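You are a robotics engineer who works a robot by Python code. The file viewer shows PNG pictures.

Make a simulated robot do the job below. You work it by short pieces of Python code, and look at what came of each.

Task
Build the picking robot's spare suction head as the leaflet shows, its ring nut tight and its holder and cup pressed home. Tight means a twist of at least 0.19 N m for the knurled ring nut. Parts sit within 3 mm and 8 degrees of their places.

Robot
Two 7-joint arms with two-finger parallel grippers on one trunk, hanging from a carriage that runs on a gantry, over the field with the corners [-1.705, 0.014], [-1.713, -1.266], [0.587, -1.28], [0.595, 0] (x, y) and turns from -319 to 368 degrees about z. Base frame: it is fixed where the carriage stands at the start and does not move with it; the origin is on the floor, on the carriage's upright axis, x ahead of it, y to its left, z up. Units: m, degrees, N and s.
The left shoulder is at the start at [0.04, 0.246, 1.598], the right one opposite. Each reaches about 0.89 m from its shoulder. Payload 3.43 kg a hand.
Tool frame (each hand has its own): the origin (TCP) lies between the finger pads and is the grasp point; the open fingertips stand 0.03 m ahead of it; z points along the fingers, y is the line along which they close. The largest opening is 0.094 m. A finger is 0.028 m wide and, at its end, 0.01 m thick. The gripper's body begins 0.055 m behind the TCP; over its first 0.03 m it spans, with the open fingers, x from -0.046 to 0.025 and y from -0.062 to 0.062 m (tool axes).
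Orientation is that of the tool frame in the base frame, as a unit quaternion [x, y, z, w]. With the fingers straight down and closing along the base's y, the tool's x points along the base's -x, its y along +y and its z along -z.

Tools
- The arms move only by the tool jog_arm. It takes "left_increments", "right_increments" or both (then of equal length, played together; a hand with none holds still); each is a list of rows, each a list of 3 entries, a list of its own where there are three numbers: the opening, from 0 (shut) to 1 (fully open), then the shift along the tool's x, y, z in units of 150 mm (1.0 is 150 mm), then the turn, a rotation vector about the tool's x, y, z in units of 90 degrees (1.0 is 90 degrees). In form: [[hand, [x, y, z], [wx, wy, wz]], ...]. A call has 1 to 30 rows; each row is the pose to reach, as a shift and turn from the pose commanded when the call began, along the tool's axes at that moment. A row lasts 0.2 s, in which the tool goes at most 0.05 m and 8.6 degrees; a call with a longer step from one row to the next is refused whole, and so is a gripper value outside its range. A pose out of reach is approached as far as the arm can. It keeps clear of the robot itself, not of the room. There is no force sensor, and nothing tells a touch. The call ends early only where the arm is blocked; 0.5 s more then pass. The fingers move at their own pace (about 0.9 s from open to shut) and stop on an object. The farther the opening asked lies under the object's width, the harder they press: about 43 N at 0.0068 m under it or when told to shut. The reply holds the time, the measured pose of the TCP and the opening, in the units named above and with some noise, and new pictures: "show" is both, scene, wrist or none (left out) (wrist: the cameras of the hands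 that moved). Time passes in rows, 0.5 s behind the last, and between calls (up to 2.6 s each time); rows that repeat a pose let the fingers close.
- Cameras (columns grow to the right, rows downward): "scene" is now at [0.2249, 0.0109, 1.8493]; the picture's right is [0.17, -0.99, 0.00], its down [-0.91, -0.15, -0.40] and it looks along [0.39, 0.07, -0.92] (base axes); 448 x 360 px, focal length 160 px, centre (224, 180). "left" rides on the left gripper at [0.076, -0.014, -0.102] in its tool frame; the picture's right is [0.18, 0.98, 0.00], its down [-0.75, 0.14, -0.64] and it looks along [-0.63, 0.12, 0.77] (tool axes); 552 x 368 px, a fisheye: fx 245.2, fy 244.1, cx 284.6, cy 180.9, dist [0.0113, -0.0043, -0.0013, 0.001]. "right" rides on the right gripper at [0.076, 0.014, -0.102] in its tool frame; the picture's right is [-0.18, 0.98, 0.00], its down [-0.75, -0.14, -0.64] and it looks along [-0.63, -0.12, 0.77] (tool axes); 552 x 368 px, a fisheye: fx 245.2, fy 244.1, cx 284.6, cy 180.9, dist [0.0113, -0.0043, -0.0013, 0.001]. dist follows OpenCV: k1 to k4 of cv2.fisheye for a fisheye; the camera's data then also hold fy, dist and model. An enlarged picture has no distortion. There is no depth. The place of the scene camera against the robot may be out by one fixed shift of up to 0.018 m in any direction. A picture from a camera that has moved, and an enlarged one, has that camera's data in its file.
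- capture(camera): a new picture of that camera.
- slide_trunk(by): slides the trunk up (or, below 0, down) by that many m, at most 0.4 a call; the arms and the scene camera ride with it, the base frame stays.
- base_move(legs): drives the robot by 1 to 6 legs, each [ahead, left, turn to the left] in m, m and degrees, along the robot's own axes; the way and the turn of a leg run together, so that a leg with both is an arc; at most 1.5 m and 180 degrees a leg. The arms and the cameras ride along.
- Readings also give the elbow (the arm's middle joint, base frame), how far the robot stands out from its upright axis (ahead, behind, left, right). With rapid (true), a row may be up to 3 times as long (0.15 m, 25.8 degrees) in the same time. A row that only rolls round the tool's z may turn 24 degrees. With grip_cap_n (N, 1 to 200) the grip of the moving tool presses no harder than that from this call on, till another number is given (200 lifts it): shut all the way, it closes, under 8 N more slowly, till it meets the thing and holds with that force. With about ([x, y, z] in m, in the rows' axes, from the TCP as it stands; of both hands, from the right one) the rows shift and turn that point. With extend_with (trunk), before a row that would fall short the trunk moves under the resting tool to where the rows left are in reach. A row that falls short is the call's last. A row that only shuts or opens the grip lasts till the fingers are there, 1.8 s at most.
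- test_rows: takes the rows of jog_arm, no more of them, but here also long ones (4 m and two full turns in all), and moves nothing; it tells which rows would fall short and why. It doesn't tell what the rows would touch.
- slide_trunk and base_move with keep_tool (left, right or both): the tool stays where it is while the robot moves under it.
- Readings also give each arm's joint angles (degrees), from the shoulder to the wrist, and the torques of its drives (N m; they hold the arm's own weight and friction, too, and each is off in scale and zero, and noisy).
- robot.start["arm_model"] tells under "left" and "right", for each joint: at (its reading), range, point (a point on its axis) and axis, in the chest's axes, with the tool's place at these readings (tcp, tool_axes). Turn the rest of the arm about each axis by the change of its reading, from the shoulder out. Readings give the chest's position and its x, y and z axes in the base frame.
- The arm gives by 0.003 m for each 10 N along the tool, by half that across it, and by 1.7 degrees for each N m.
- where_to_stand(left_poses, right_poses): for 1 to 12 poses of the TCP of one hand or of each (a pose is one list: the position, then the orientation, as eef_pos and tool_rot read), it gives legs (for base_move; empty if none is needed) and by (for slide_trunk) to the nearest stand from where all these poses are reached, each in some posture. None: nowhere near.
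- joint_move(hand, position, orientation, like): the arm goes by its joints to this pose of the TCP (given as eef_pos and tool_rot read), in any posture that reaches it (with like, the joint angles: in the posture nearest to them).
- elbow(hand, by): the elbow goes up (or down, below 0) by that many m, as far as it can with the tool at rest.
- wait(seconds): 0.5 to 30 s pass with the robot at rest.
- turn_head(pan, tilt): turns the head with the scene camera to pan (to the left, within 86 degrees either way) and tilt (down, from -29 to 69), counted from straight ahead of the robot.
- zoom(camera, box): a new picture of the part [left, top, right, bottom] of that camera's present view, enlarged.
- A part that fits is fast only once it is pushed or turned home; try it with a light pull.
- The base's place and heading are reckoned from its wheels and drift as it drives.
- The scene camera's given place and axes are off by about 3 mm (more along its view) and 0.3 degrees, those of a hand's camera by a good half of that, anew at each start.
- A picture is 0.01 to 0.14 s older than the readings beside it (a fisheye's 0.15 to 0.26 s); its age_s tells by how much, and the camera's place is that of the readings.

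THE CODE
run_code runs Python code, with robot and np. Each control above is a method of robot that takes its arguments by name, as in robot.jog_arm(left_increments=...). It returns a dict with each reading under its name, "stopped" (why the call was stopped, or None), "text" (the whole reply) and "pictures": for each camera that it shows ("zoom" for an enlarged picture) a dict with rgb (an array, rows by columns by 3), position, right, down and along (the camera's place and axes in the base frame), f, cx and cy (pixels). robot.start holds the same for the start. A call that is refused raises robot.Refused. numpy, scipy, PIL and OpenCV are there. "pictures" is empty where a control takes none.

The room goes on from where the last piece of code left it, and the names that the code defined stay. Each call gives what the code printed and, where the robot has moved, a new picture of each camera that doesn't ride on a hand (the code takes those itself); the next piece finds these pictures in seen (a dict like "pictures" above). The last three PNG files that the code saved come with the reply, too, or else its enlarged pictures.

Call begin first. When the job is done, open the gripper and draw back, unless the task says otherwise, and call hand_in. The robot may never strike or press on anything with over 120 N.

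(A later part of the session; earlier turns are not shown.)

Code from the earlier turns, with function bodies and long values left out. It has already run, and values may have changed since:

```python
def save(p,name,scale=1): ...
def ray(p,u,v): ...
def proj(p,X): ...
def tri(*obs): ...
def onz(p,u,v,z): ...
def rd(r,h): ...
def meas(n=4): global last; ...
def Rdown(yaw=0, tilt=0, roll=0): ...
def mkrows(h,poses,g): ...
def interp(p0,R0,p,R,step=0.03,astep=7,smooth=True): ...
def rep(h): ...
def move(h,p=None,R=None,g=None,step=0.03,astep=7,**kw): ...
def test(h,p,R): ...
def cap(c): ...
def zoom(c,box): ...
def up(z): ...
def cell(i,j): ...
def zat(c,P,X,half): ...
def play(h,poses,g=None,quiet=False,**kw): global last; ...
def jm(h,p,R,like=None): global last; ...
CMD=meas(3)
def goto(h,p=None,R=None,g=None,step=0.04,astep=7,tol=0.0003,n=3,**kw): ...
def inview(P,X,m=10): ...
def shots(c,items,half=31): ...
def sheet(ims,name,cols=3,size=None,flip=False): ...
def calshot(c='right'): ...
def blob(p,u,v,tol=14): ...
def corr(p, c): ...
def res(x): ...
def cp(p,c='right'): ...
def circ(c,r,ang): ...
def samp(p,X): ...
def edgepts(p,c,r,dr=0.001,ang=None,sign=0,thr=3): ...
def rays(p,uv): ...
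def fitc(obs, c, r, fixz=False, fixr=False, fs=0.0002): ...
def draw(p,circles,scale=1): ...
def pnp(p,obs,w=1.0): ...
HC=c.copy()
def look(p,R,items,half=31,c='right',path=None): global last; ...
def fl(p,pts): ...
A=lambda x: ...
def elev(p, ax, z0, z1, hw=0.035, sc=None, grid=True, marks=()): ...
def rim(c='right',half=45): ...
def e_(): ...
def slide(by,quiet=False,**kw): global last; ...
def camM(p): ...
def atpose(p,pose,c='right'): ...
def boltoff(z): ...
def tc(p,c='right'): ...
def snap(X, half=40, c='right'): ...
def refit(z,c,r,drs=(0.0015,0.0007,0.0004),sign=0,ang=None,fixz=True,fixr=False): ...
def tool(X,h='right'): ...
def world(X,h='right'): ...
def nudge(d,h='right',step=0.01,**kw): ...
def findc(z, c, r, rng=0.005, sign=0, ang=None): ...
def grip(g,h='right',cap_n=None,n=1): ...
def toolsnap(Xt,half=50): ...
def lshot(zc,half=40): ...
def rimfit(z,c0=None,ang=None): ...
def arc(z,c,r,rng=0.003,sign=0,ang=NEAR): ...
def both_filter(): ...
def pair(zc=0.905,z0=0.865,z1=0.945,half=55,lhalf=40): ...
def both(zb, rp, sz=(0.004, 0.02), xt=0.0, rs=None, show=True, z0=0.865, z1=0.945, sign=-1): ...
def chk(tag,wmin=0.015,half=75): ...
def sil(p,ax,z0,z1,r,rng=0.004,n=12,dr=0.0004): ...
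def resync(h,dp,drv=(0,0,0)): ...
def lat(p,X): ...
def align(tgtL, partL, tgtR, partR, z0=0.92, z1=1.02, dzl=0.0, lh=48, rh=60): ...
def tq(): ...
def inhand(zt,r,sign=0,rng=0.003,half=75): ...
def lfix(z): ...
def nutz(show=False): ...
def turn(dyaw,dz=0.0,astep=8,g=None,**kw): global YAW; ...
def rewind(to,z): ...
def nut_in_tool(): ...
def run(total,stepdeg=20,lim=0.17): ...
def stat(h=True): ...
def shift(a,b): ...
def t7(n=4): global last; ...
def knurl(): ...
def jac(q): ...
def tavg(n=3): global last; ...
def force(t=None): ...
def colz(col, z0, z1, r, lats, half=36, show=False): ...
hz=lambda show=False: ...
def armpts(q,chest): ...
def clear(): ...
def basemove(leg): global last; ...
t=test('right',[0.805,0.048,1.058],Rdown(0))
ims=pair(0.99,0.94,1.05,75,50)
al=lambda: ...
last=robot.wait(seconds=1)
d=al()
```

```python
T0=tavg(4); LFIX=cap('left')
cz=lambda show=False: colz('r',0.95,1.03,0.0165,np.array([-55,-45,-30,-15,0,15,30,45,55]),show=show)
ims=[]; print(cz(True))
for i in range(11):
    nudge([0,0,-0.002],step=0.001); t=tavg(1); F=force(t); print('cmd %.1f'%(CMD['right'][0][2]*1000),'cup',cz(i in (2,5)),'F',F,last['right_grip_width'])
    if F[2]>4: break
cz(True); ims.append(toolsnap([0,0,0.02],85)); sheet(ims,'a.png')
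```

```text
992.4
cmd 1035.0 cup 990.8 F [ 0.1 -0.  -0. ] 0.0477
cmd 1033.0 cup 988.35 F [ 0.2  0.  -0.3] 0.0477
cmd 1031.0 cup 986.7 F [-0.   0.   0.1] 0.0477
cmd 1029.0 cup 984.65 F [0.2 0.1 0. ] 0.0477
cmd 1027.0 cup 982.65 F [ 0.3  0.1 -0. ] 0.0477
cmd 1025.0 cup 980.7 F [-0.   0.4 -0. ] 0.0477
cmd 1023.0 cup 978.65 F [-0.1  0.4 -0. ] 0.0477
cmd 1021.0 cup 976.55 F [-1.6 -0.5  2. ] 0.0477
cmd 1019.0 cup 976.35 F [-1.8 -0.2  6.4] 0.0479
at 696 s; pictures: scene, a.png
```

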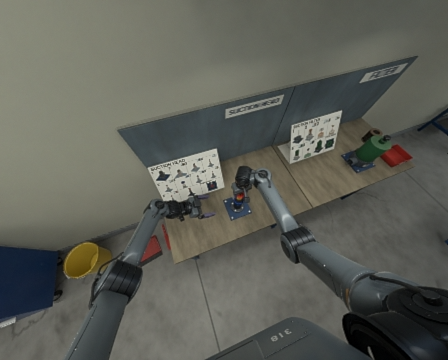

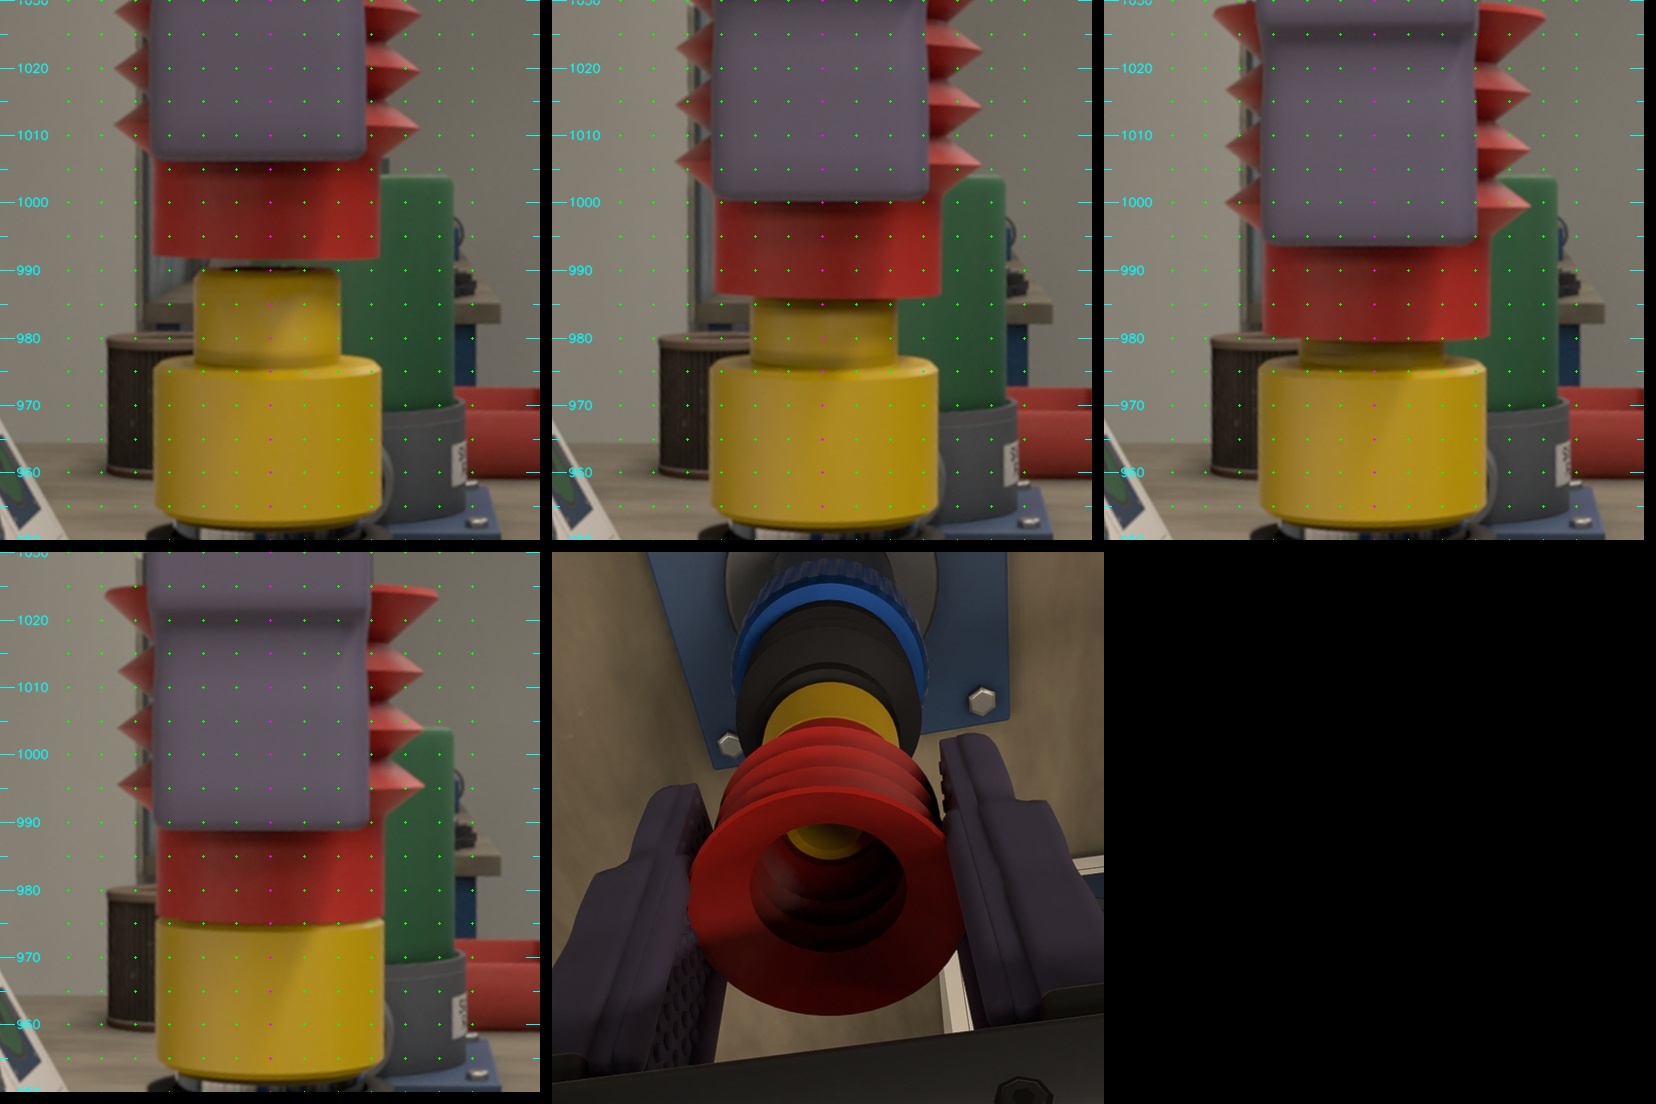

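```python
ims=[]
grip(0.0,cap_n=43)
for i in range(10):
    nudge([0,0,-0.0012],step=0.0006); t=tavg(1); F=force(t); print('cmd %.1f'%(CMD['right'][0][2]*1000),'read',rd(last,'right')[0],'cup',cz(),'F',F,last['right_grip_width'])
    if F[2]>24: break
print(force(tavg(2))); cz(True); ims.append(toolsnap([0,0,0.02],85))
for i in range(20):
    nudge([0,0,0.002 if F[2]>8 else 0.0008],step=0.001); t=tavg(1); F=force(t); h=cz(); print('cmd %.1f'%(CMD['right'][0][2]*1000),'cup',h,'F',F)
    if F[2]<-4.5 or h>980: break
colz('r',0.94,1.02,0.0165,np.array([-15,0,15]),show=True); sheet(ims,'a.png')
```

```text
grip 0.0478 t 696.8
cmd 1017.8 read [0.8041 0.0496 1.0217] cup 976.35 F [-2.   0.1  9.1] 0.0476
cmd 1016.6 read [0.8042 0.0499 1.0217] cup 976.3 F [-2.7  0.2 11.8] 0.0476
cmd 1015.4 read [0.8054 0.0498 1.0211] cup 976.25 F [-4.9  0.3 17.5] 0.0476
cmd 1014.2 read [0.8049 0.0497 1.0211] cup 976.05 F [-5.3 -0.9 17.6] 0.0476
cmd 1013.0 read [0.8051 0.0499 1.0211] cup 976.05 F [-5.3 -0.5 20.2] 0.0476
cmd 1011.8 read [0.8057 0.0516 1.0212] cup 975.95 F [-6.1 -1.5 25.6] 0.0476
[-5.8 -1.4 25.2]
cmd 1013.8 cup 975.75 F [-4.2 -1.1 19.7]
cmd 1015.8 cup 975.85 F [-0.8  0.  10.8]
cmd 1017.8 cup 975.95 F [0.2 0.4 8. ]
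cmd 1018.6 cup 975.85 F [ 1.6 -0.7  4.7]
cmd 1019.4 cup 976.15 F [ 1.  -0.4  3.6]
cmd 1020.2 cup 976.35 F [0.8 0.4 1.1]
cmd 1021.0 cup 976.75 F [ 0.6 -0.6 -0.2]
cmd 1021.8 cup 977.15 F [-0.6 -1.1 -0.9]
cmd 1022.6 cup 977.5 F [ 0.9 -0.6 -2. ]
cmd 1023.4 cup 977.55 F [ 1.7 -0.5 -3.3]
cmd 1024.2 cup 977.55 F [ 3.2 -0.3 -6.9]
at 715 s; pictures: scene, a.png
```

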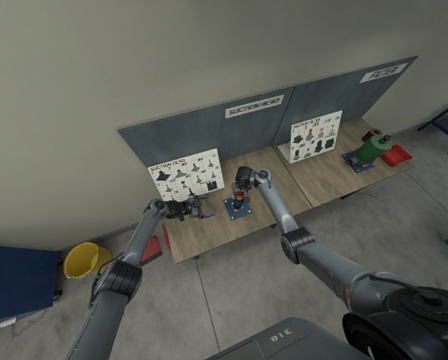

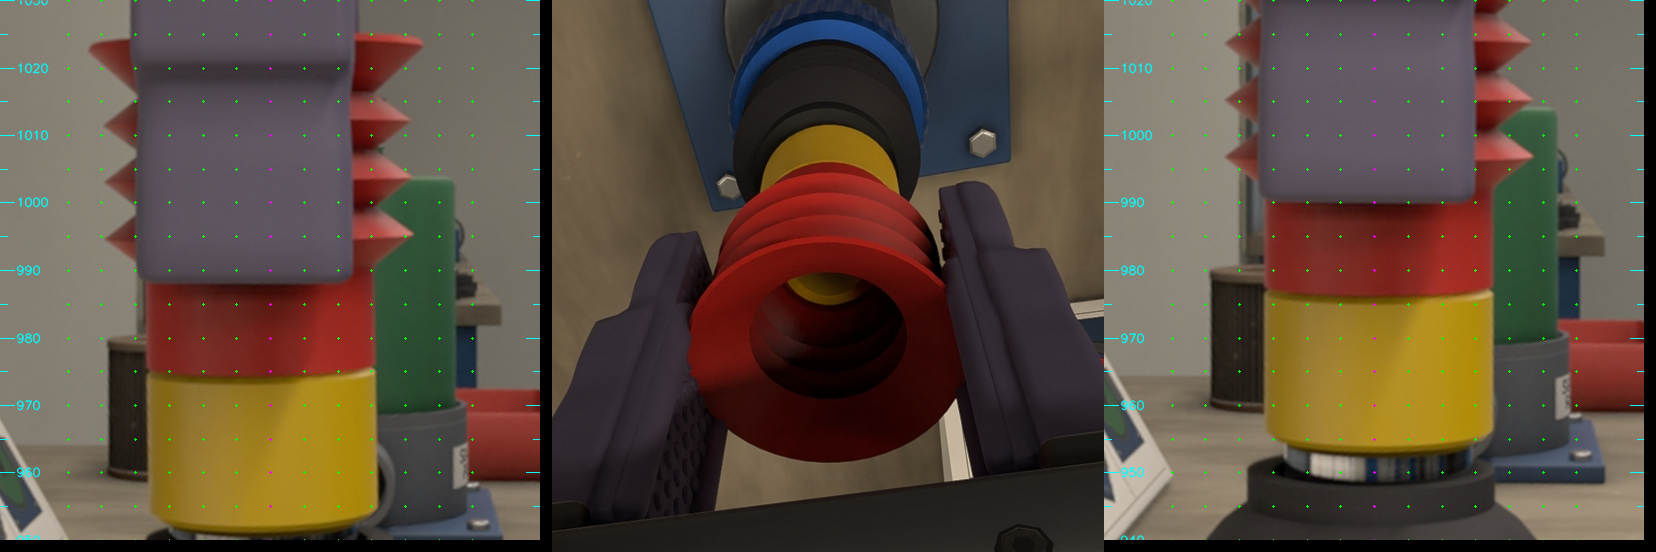

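```python
move('right',[CMD['right'][0][0],CMD['right'][0][1],1.0203],step=0.001,quiet=True); print(force(tavg(1)),cz())
grip(0.8,n=2); nudge([0,0,0.03],step=0.01)
print(test('right',[0.805,0.048,1.075],Rdown(0)))
move('right',[0.805,0.048,1.072],Rdown(0),step=0.01); move('right',[0.805,0.10,1.085],Rdown(0),step=0.015); last=robot.wait(seconds=0.6)
ztop=snap([HC[0],HC[1],0.98],55)
move('right',[0.96,0.05,1.075],Rdown(0),step=0.03,g=1.0); last=robot.wait(seconds=0.6)
zl=lshot(0.95,75); zl2=lshot(0.98,45)
for n,(a,b,r_) in dict(housing=(0.862,0.872,0.0263),nut=(0.893,0.905,0.0299),boot=(0.913,0.917,0.024),holder=(0.958,0.974,0.0169),cup=(0.979,0.988,0.0168)).items():
    s_=sil(zl,HC,a,b,r_); print(n,round(s_[0]*1000,2),round(s_[1]*1000,1))
sheet([elev(zl,HC,0.85,1.04,hw=0.095),elev(zl2,HC,0.935,1.035,hw=0.05),ztop],'a.png')
```

```text
[0.7 0.6 0.4] 976.5
grip 0.0757 t 717.4
every row is in reach
right t 719.6 pos [0.805  0.0483 1.0725] err mm [0.  0.3 0.5] rot err [ 0.1 -0.2 -0.2] w 0.0757 q [21.3, -4.1, 14.2, 74.4, -65.3, -99.9, 52.1]
right t 720.8 pos [0.8038 0.0993 1.0872] err mm [-1.2 -0.7  2.2] rot err [-0.1 -0.2 -0.2] w 0.0757 q [30.7, 0.2, 8.1, 62.2, -59.2, -94.9, 51.0]
right t 723.0 pos [0.9598 0.0509 1.0735] err mm [-0.2  0.9 -1.5] rot err [-0.  -0.2  0. ] w 0.0935 q [25.8, 6.9, 27.2, 66.6, -67.5, -96.4, 38.8]
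housing -0.95 26.2
nut -1.0 29.6
boot -1.4 23.7
holder -0.55 17.2
cup -0.05 16.8
at 724 s; pictures: scene, a.png
```

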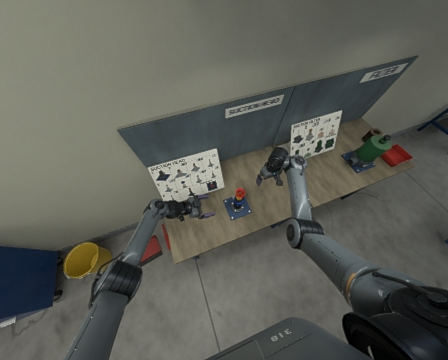

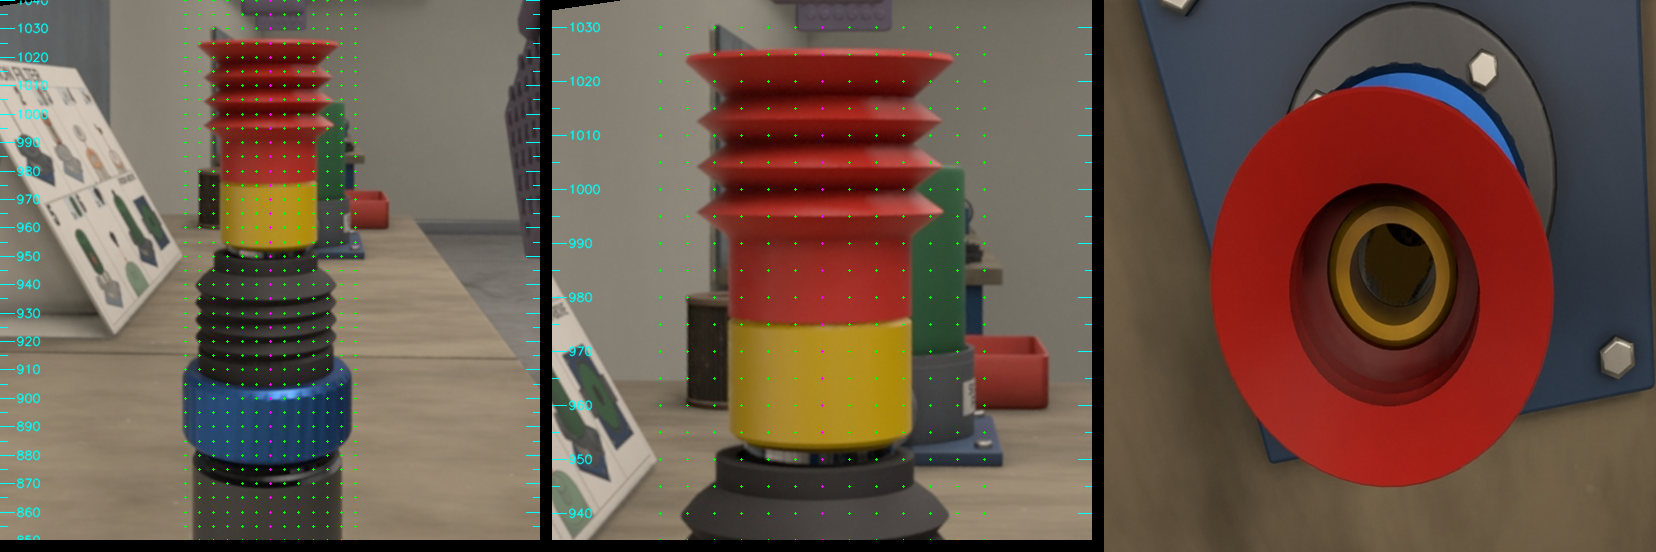

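```python
move('left',[0.48,0.0,1.08],Rdown(-80,40)); move('left',[0.33,-0.10,1.12],Rdown(-40,20))
move('right',[0.96,-0.12,1.03],Rdown(0,35))
t=test('right',[0.82,-0.15,1.0],Rdown(0,50)); print(t)
if 'every row' in t: move('right',[0.82,-0.15,1.0],Rdown(0,50))
last=robot.wait(seconds=0.8)
P=cap('right'); zf=cp(zat('right',P,[HC[0],HC[1],0.94],85))
for n,(a,b,r_) in dict(housing=(0.855,0.868,0.0263),nut=(0.893,0.905,0.0299),boot=(0.913,0.917,0.024),holder=(0.958,0.974,0.0169),cup=(0.979,0.988,0.0168)).items():
    s_=sil(zf,HC,a,b,r_,rng=0.007); print(n,round(s_[0]*1000,2),round(s_[1]*1000,1))
sheet([elev(zf,HC,0.80,1.04,hw=0.12,grid=False),up(P)],'a.png')
move('right',[0.90,-0.17,1.10],Rdown(0,30))
r=robot.turn_head(pan=-15,tilt=55); save(zat('scene',r['pictures']['scene'],[0.85,0.12,0.85],90),'b.png',2); print(r['left_eef_pos'],r['right_eef_pos'],r['left_grip_width'],r['right_grip_width'])
```

```text
left t 725.2 pos [ 0.4792 -0.002   1.0808] err mm [-0.8 -2.   0.8] rot err [ 0.3 -0.2  0.4] w 0.0942 q [23.2, 31.9, -38.1, 88.2, -62.3, -17.1, 25.3]
left t 727.1 pos [ 0.3308 -0.1     1.1214] err mm [0.8 0.  1.4] rot err [ 0.2 -0.   0.1] w 0.0942 q [4.2, 52.8, -25.6, 121.7, -69.6, -40.2, 78.0]
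right t 728.8 pos [ 0.9572 -0.1201  1.0308] err mm [-2.8 -0.1  0.8] rot err [ 0.2 -0.   0.1] w 0.0935 q [-29.5, 11.4, 20.3, 109.7, -32.6, -42.0, 23.4]
every row is in reach
right t 730.2 pos [ 0.8207 -0.1496  0.9976] err mm [ 0.7  0.4 -2.4] rot err [ 0.2 -0.3 -0.1] w 0.0935 q [-39.2, -3.2, 3.0, 107.8, -3.7, -18.4, -3.0]
housing 0.55 26.6
nut 0.65 30.3
boot 0.05 24.1
holder 0.2 17.2
cup 0.05 17.0
right t 732.5 pos [ 0.8992 -0.1693  1.1004] err mm [-0.8  0.7  0.4] rot err [-0.  -0.3 -0.1] w 0.0935 q [-36.9, 6.5, 20.8, 129.4, -42.6, -56.7, 33.9]
[0.331, -0.1002, 1.1211] [0.8991, -0.1693, 1.1003] 0.0942 0.0935
at 734 s; pictures: scene, a.png, b.png
```

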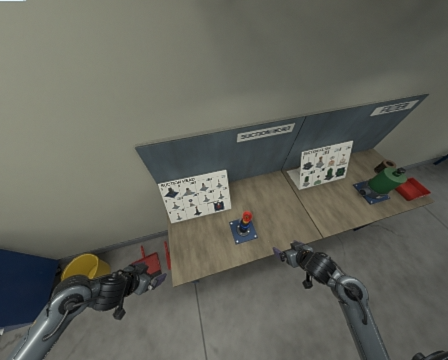

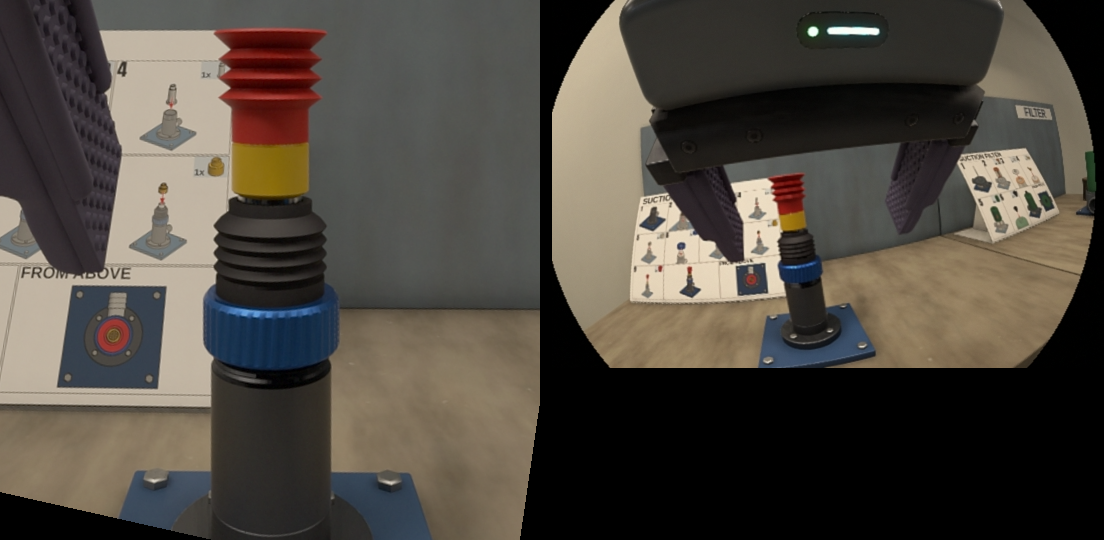

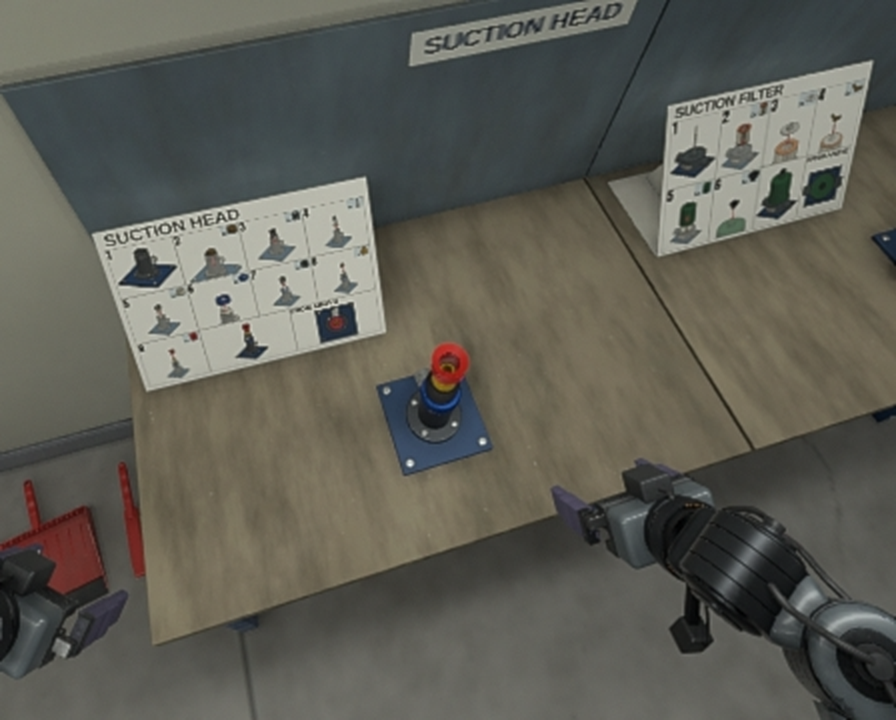

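Request:
hand_in()

```text
Handed in.
```

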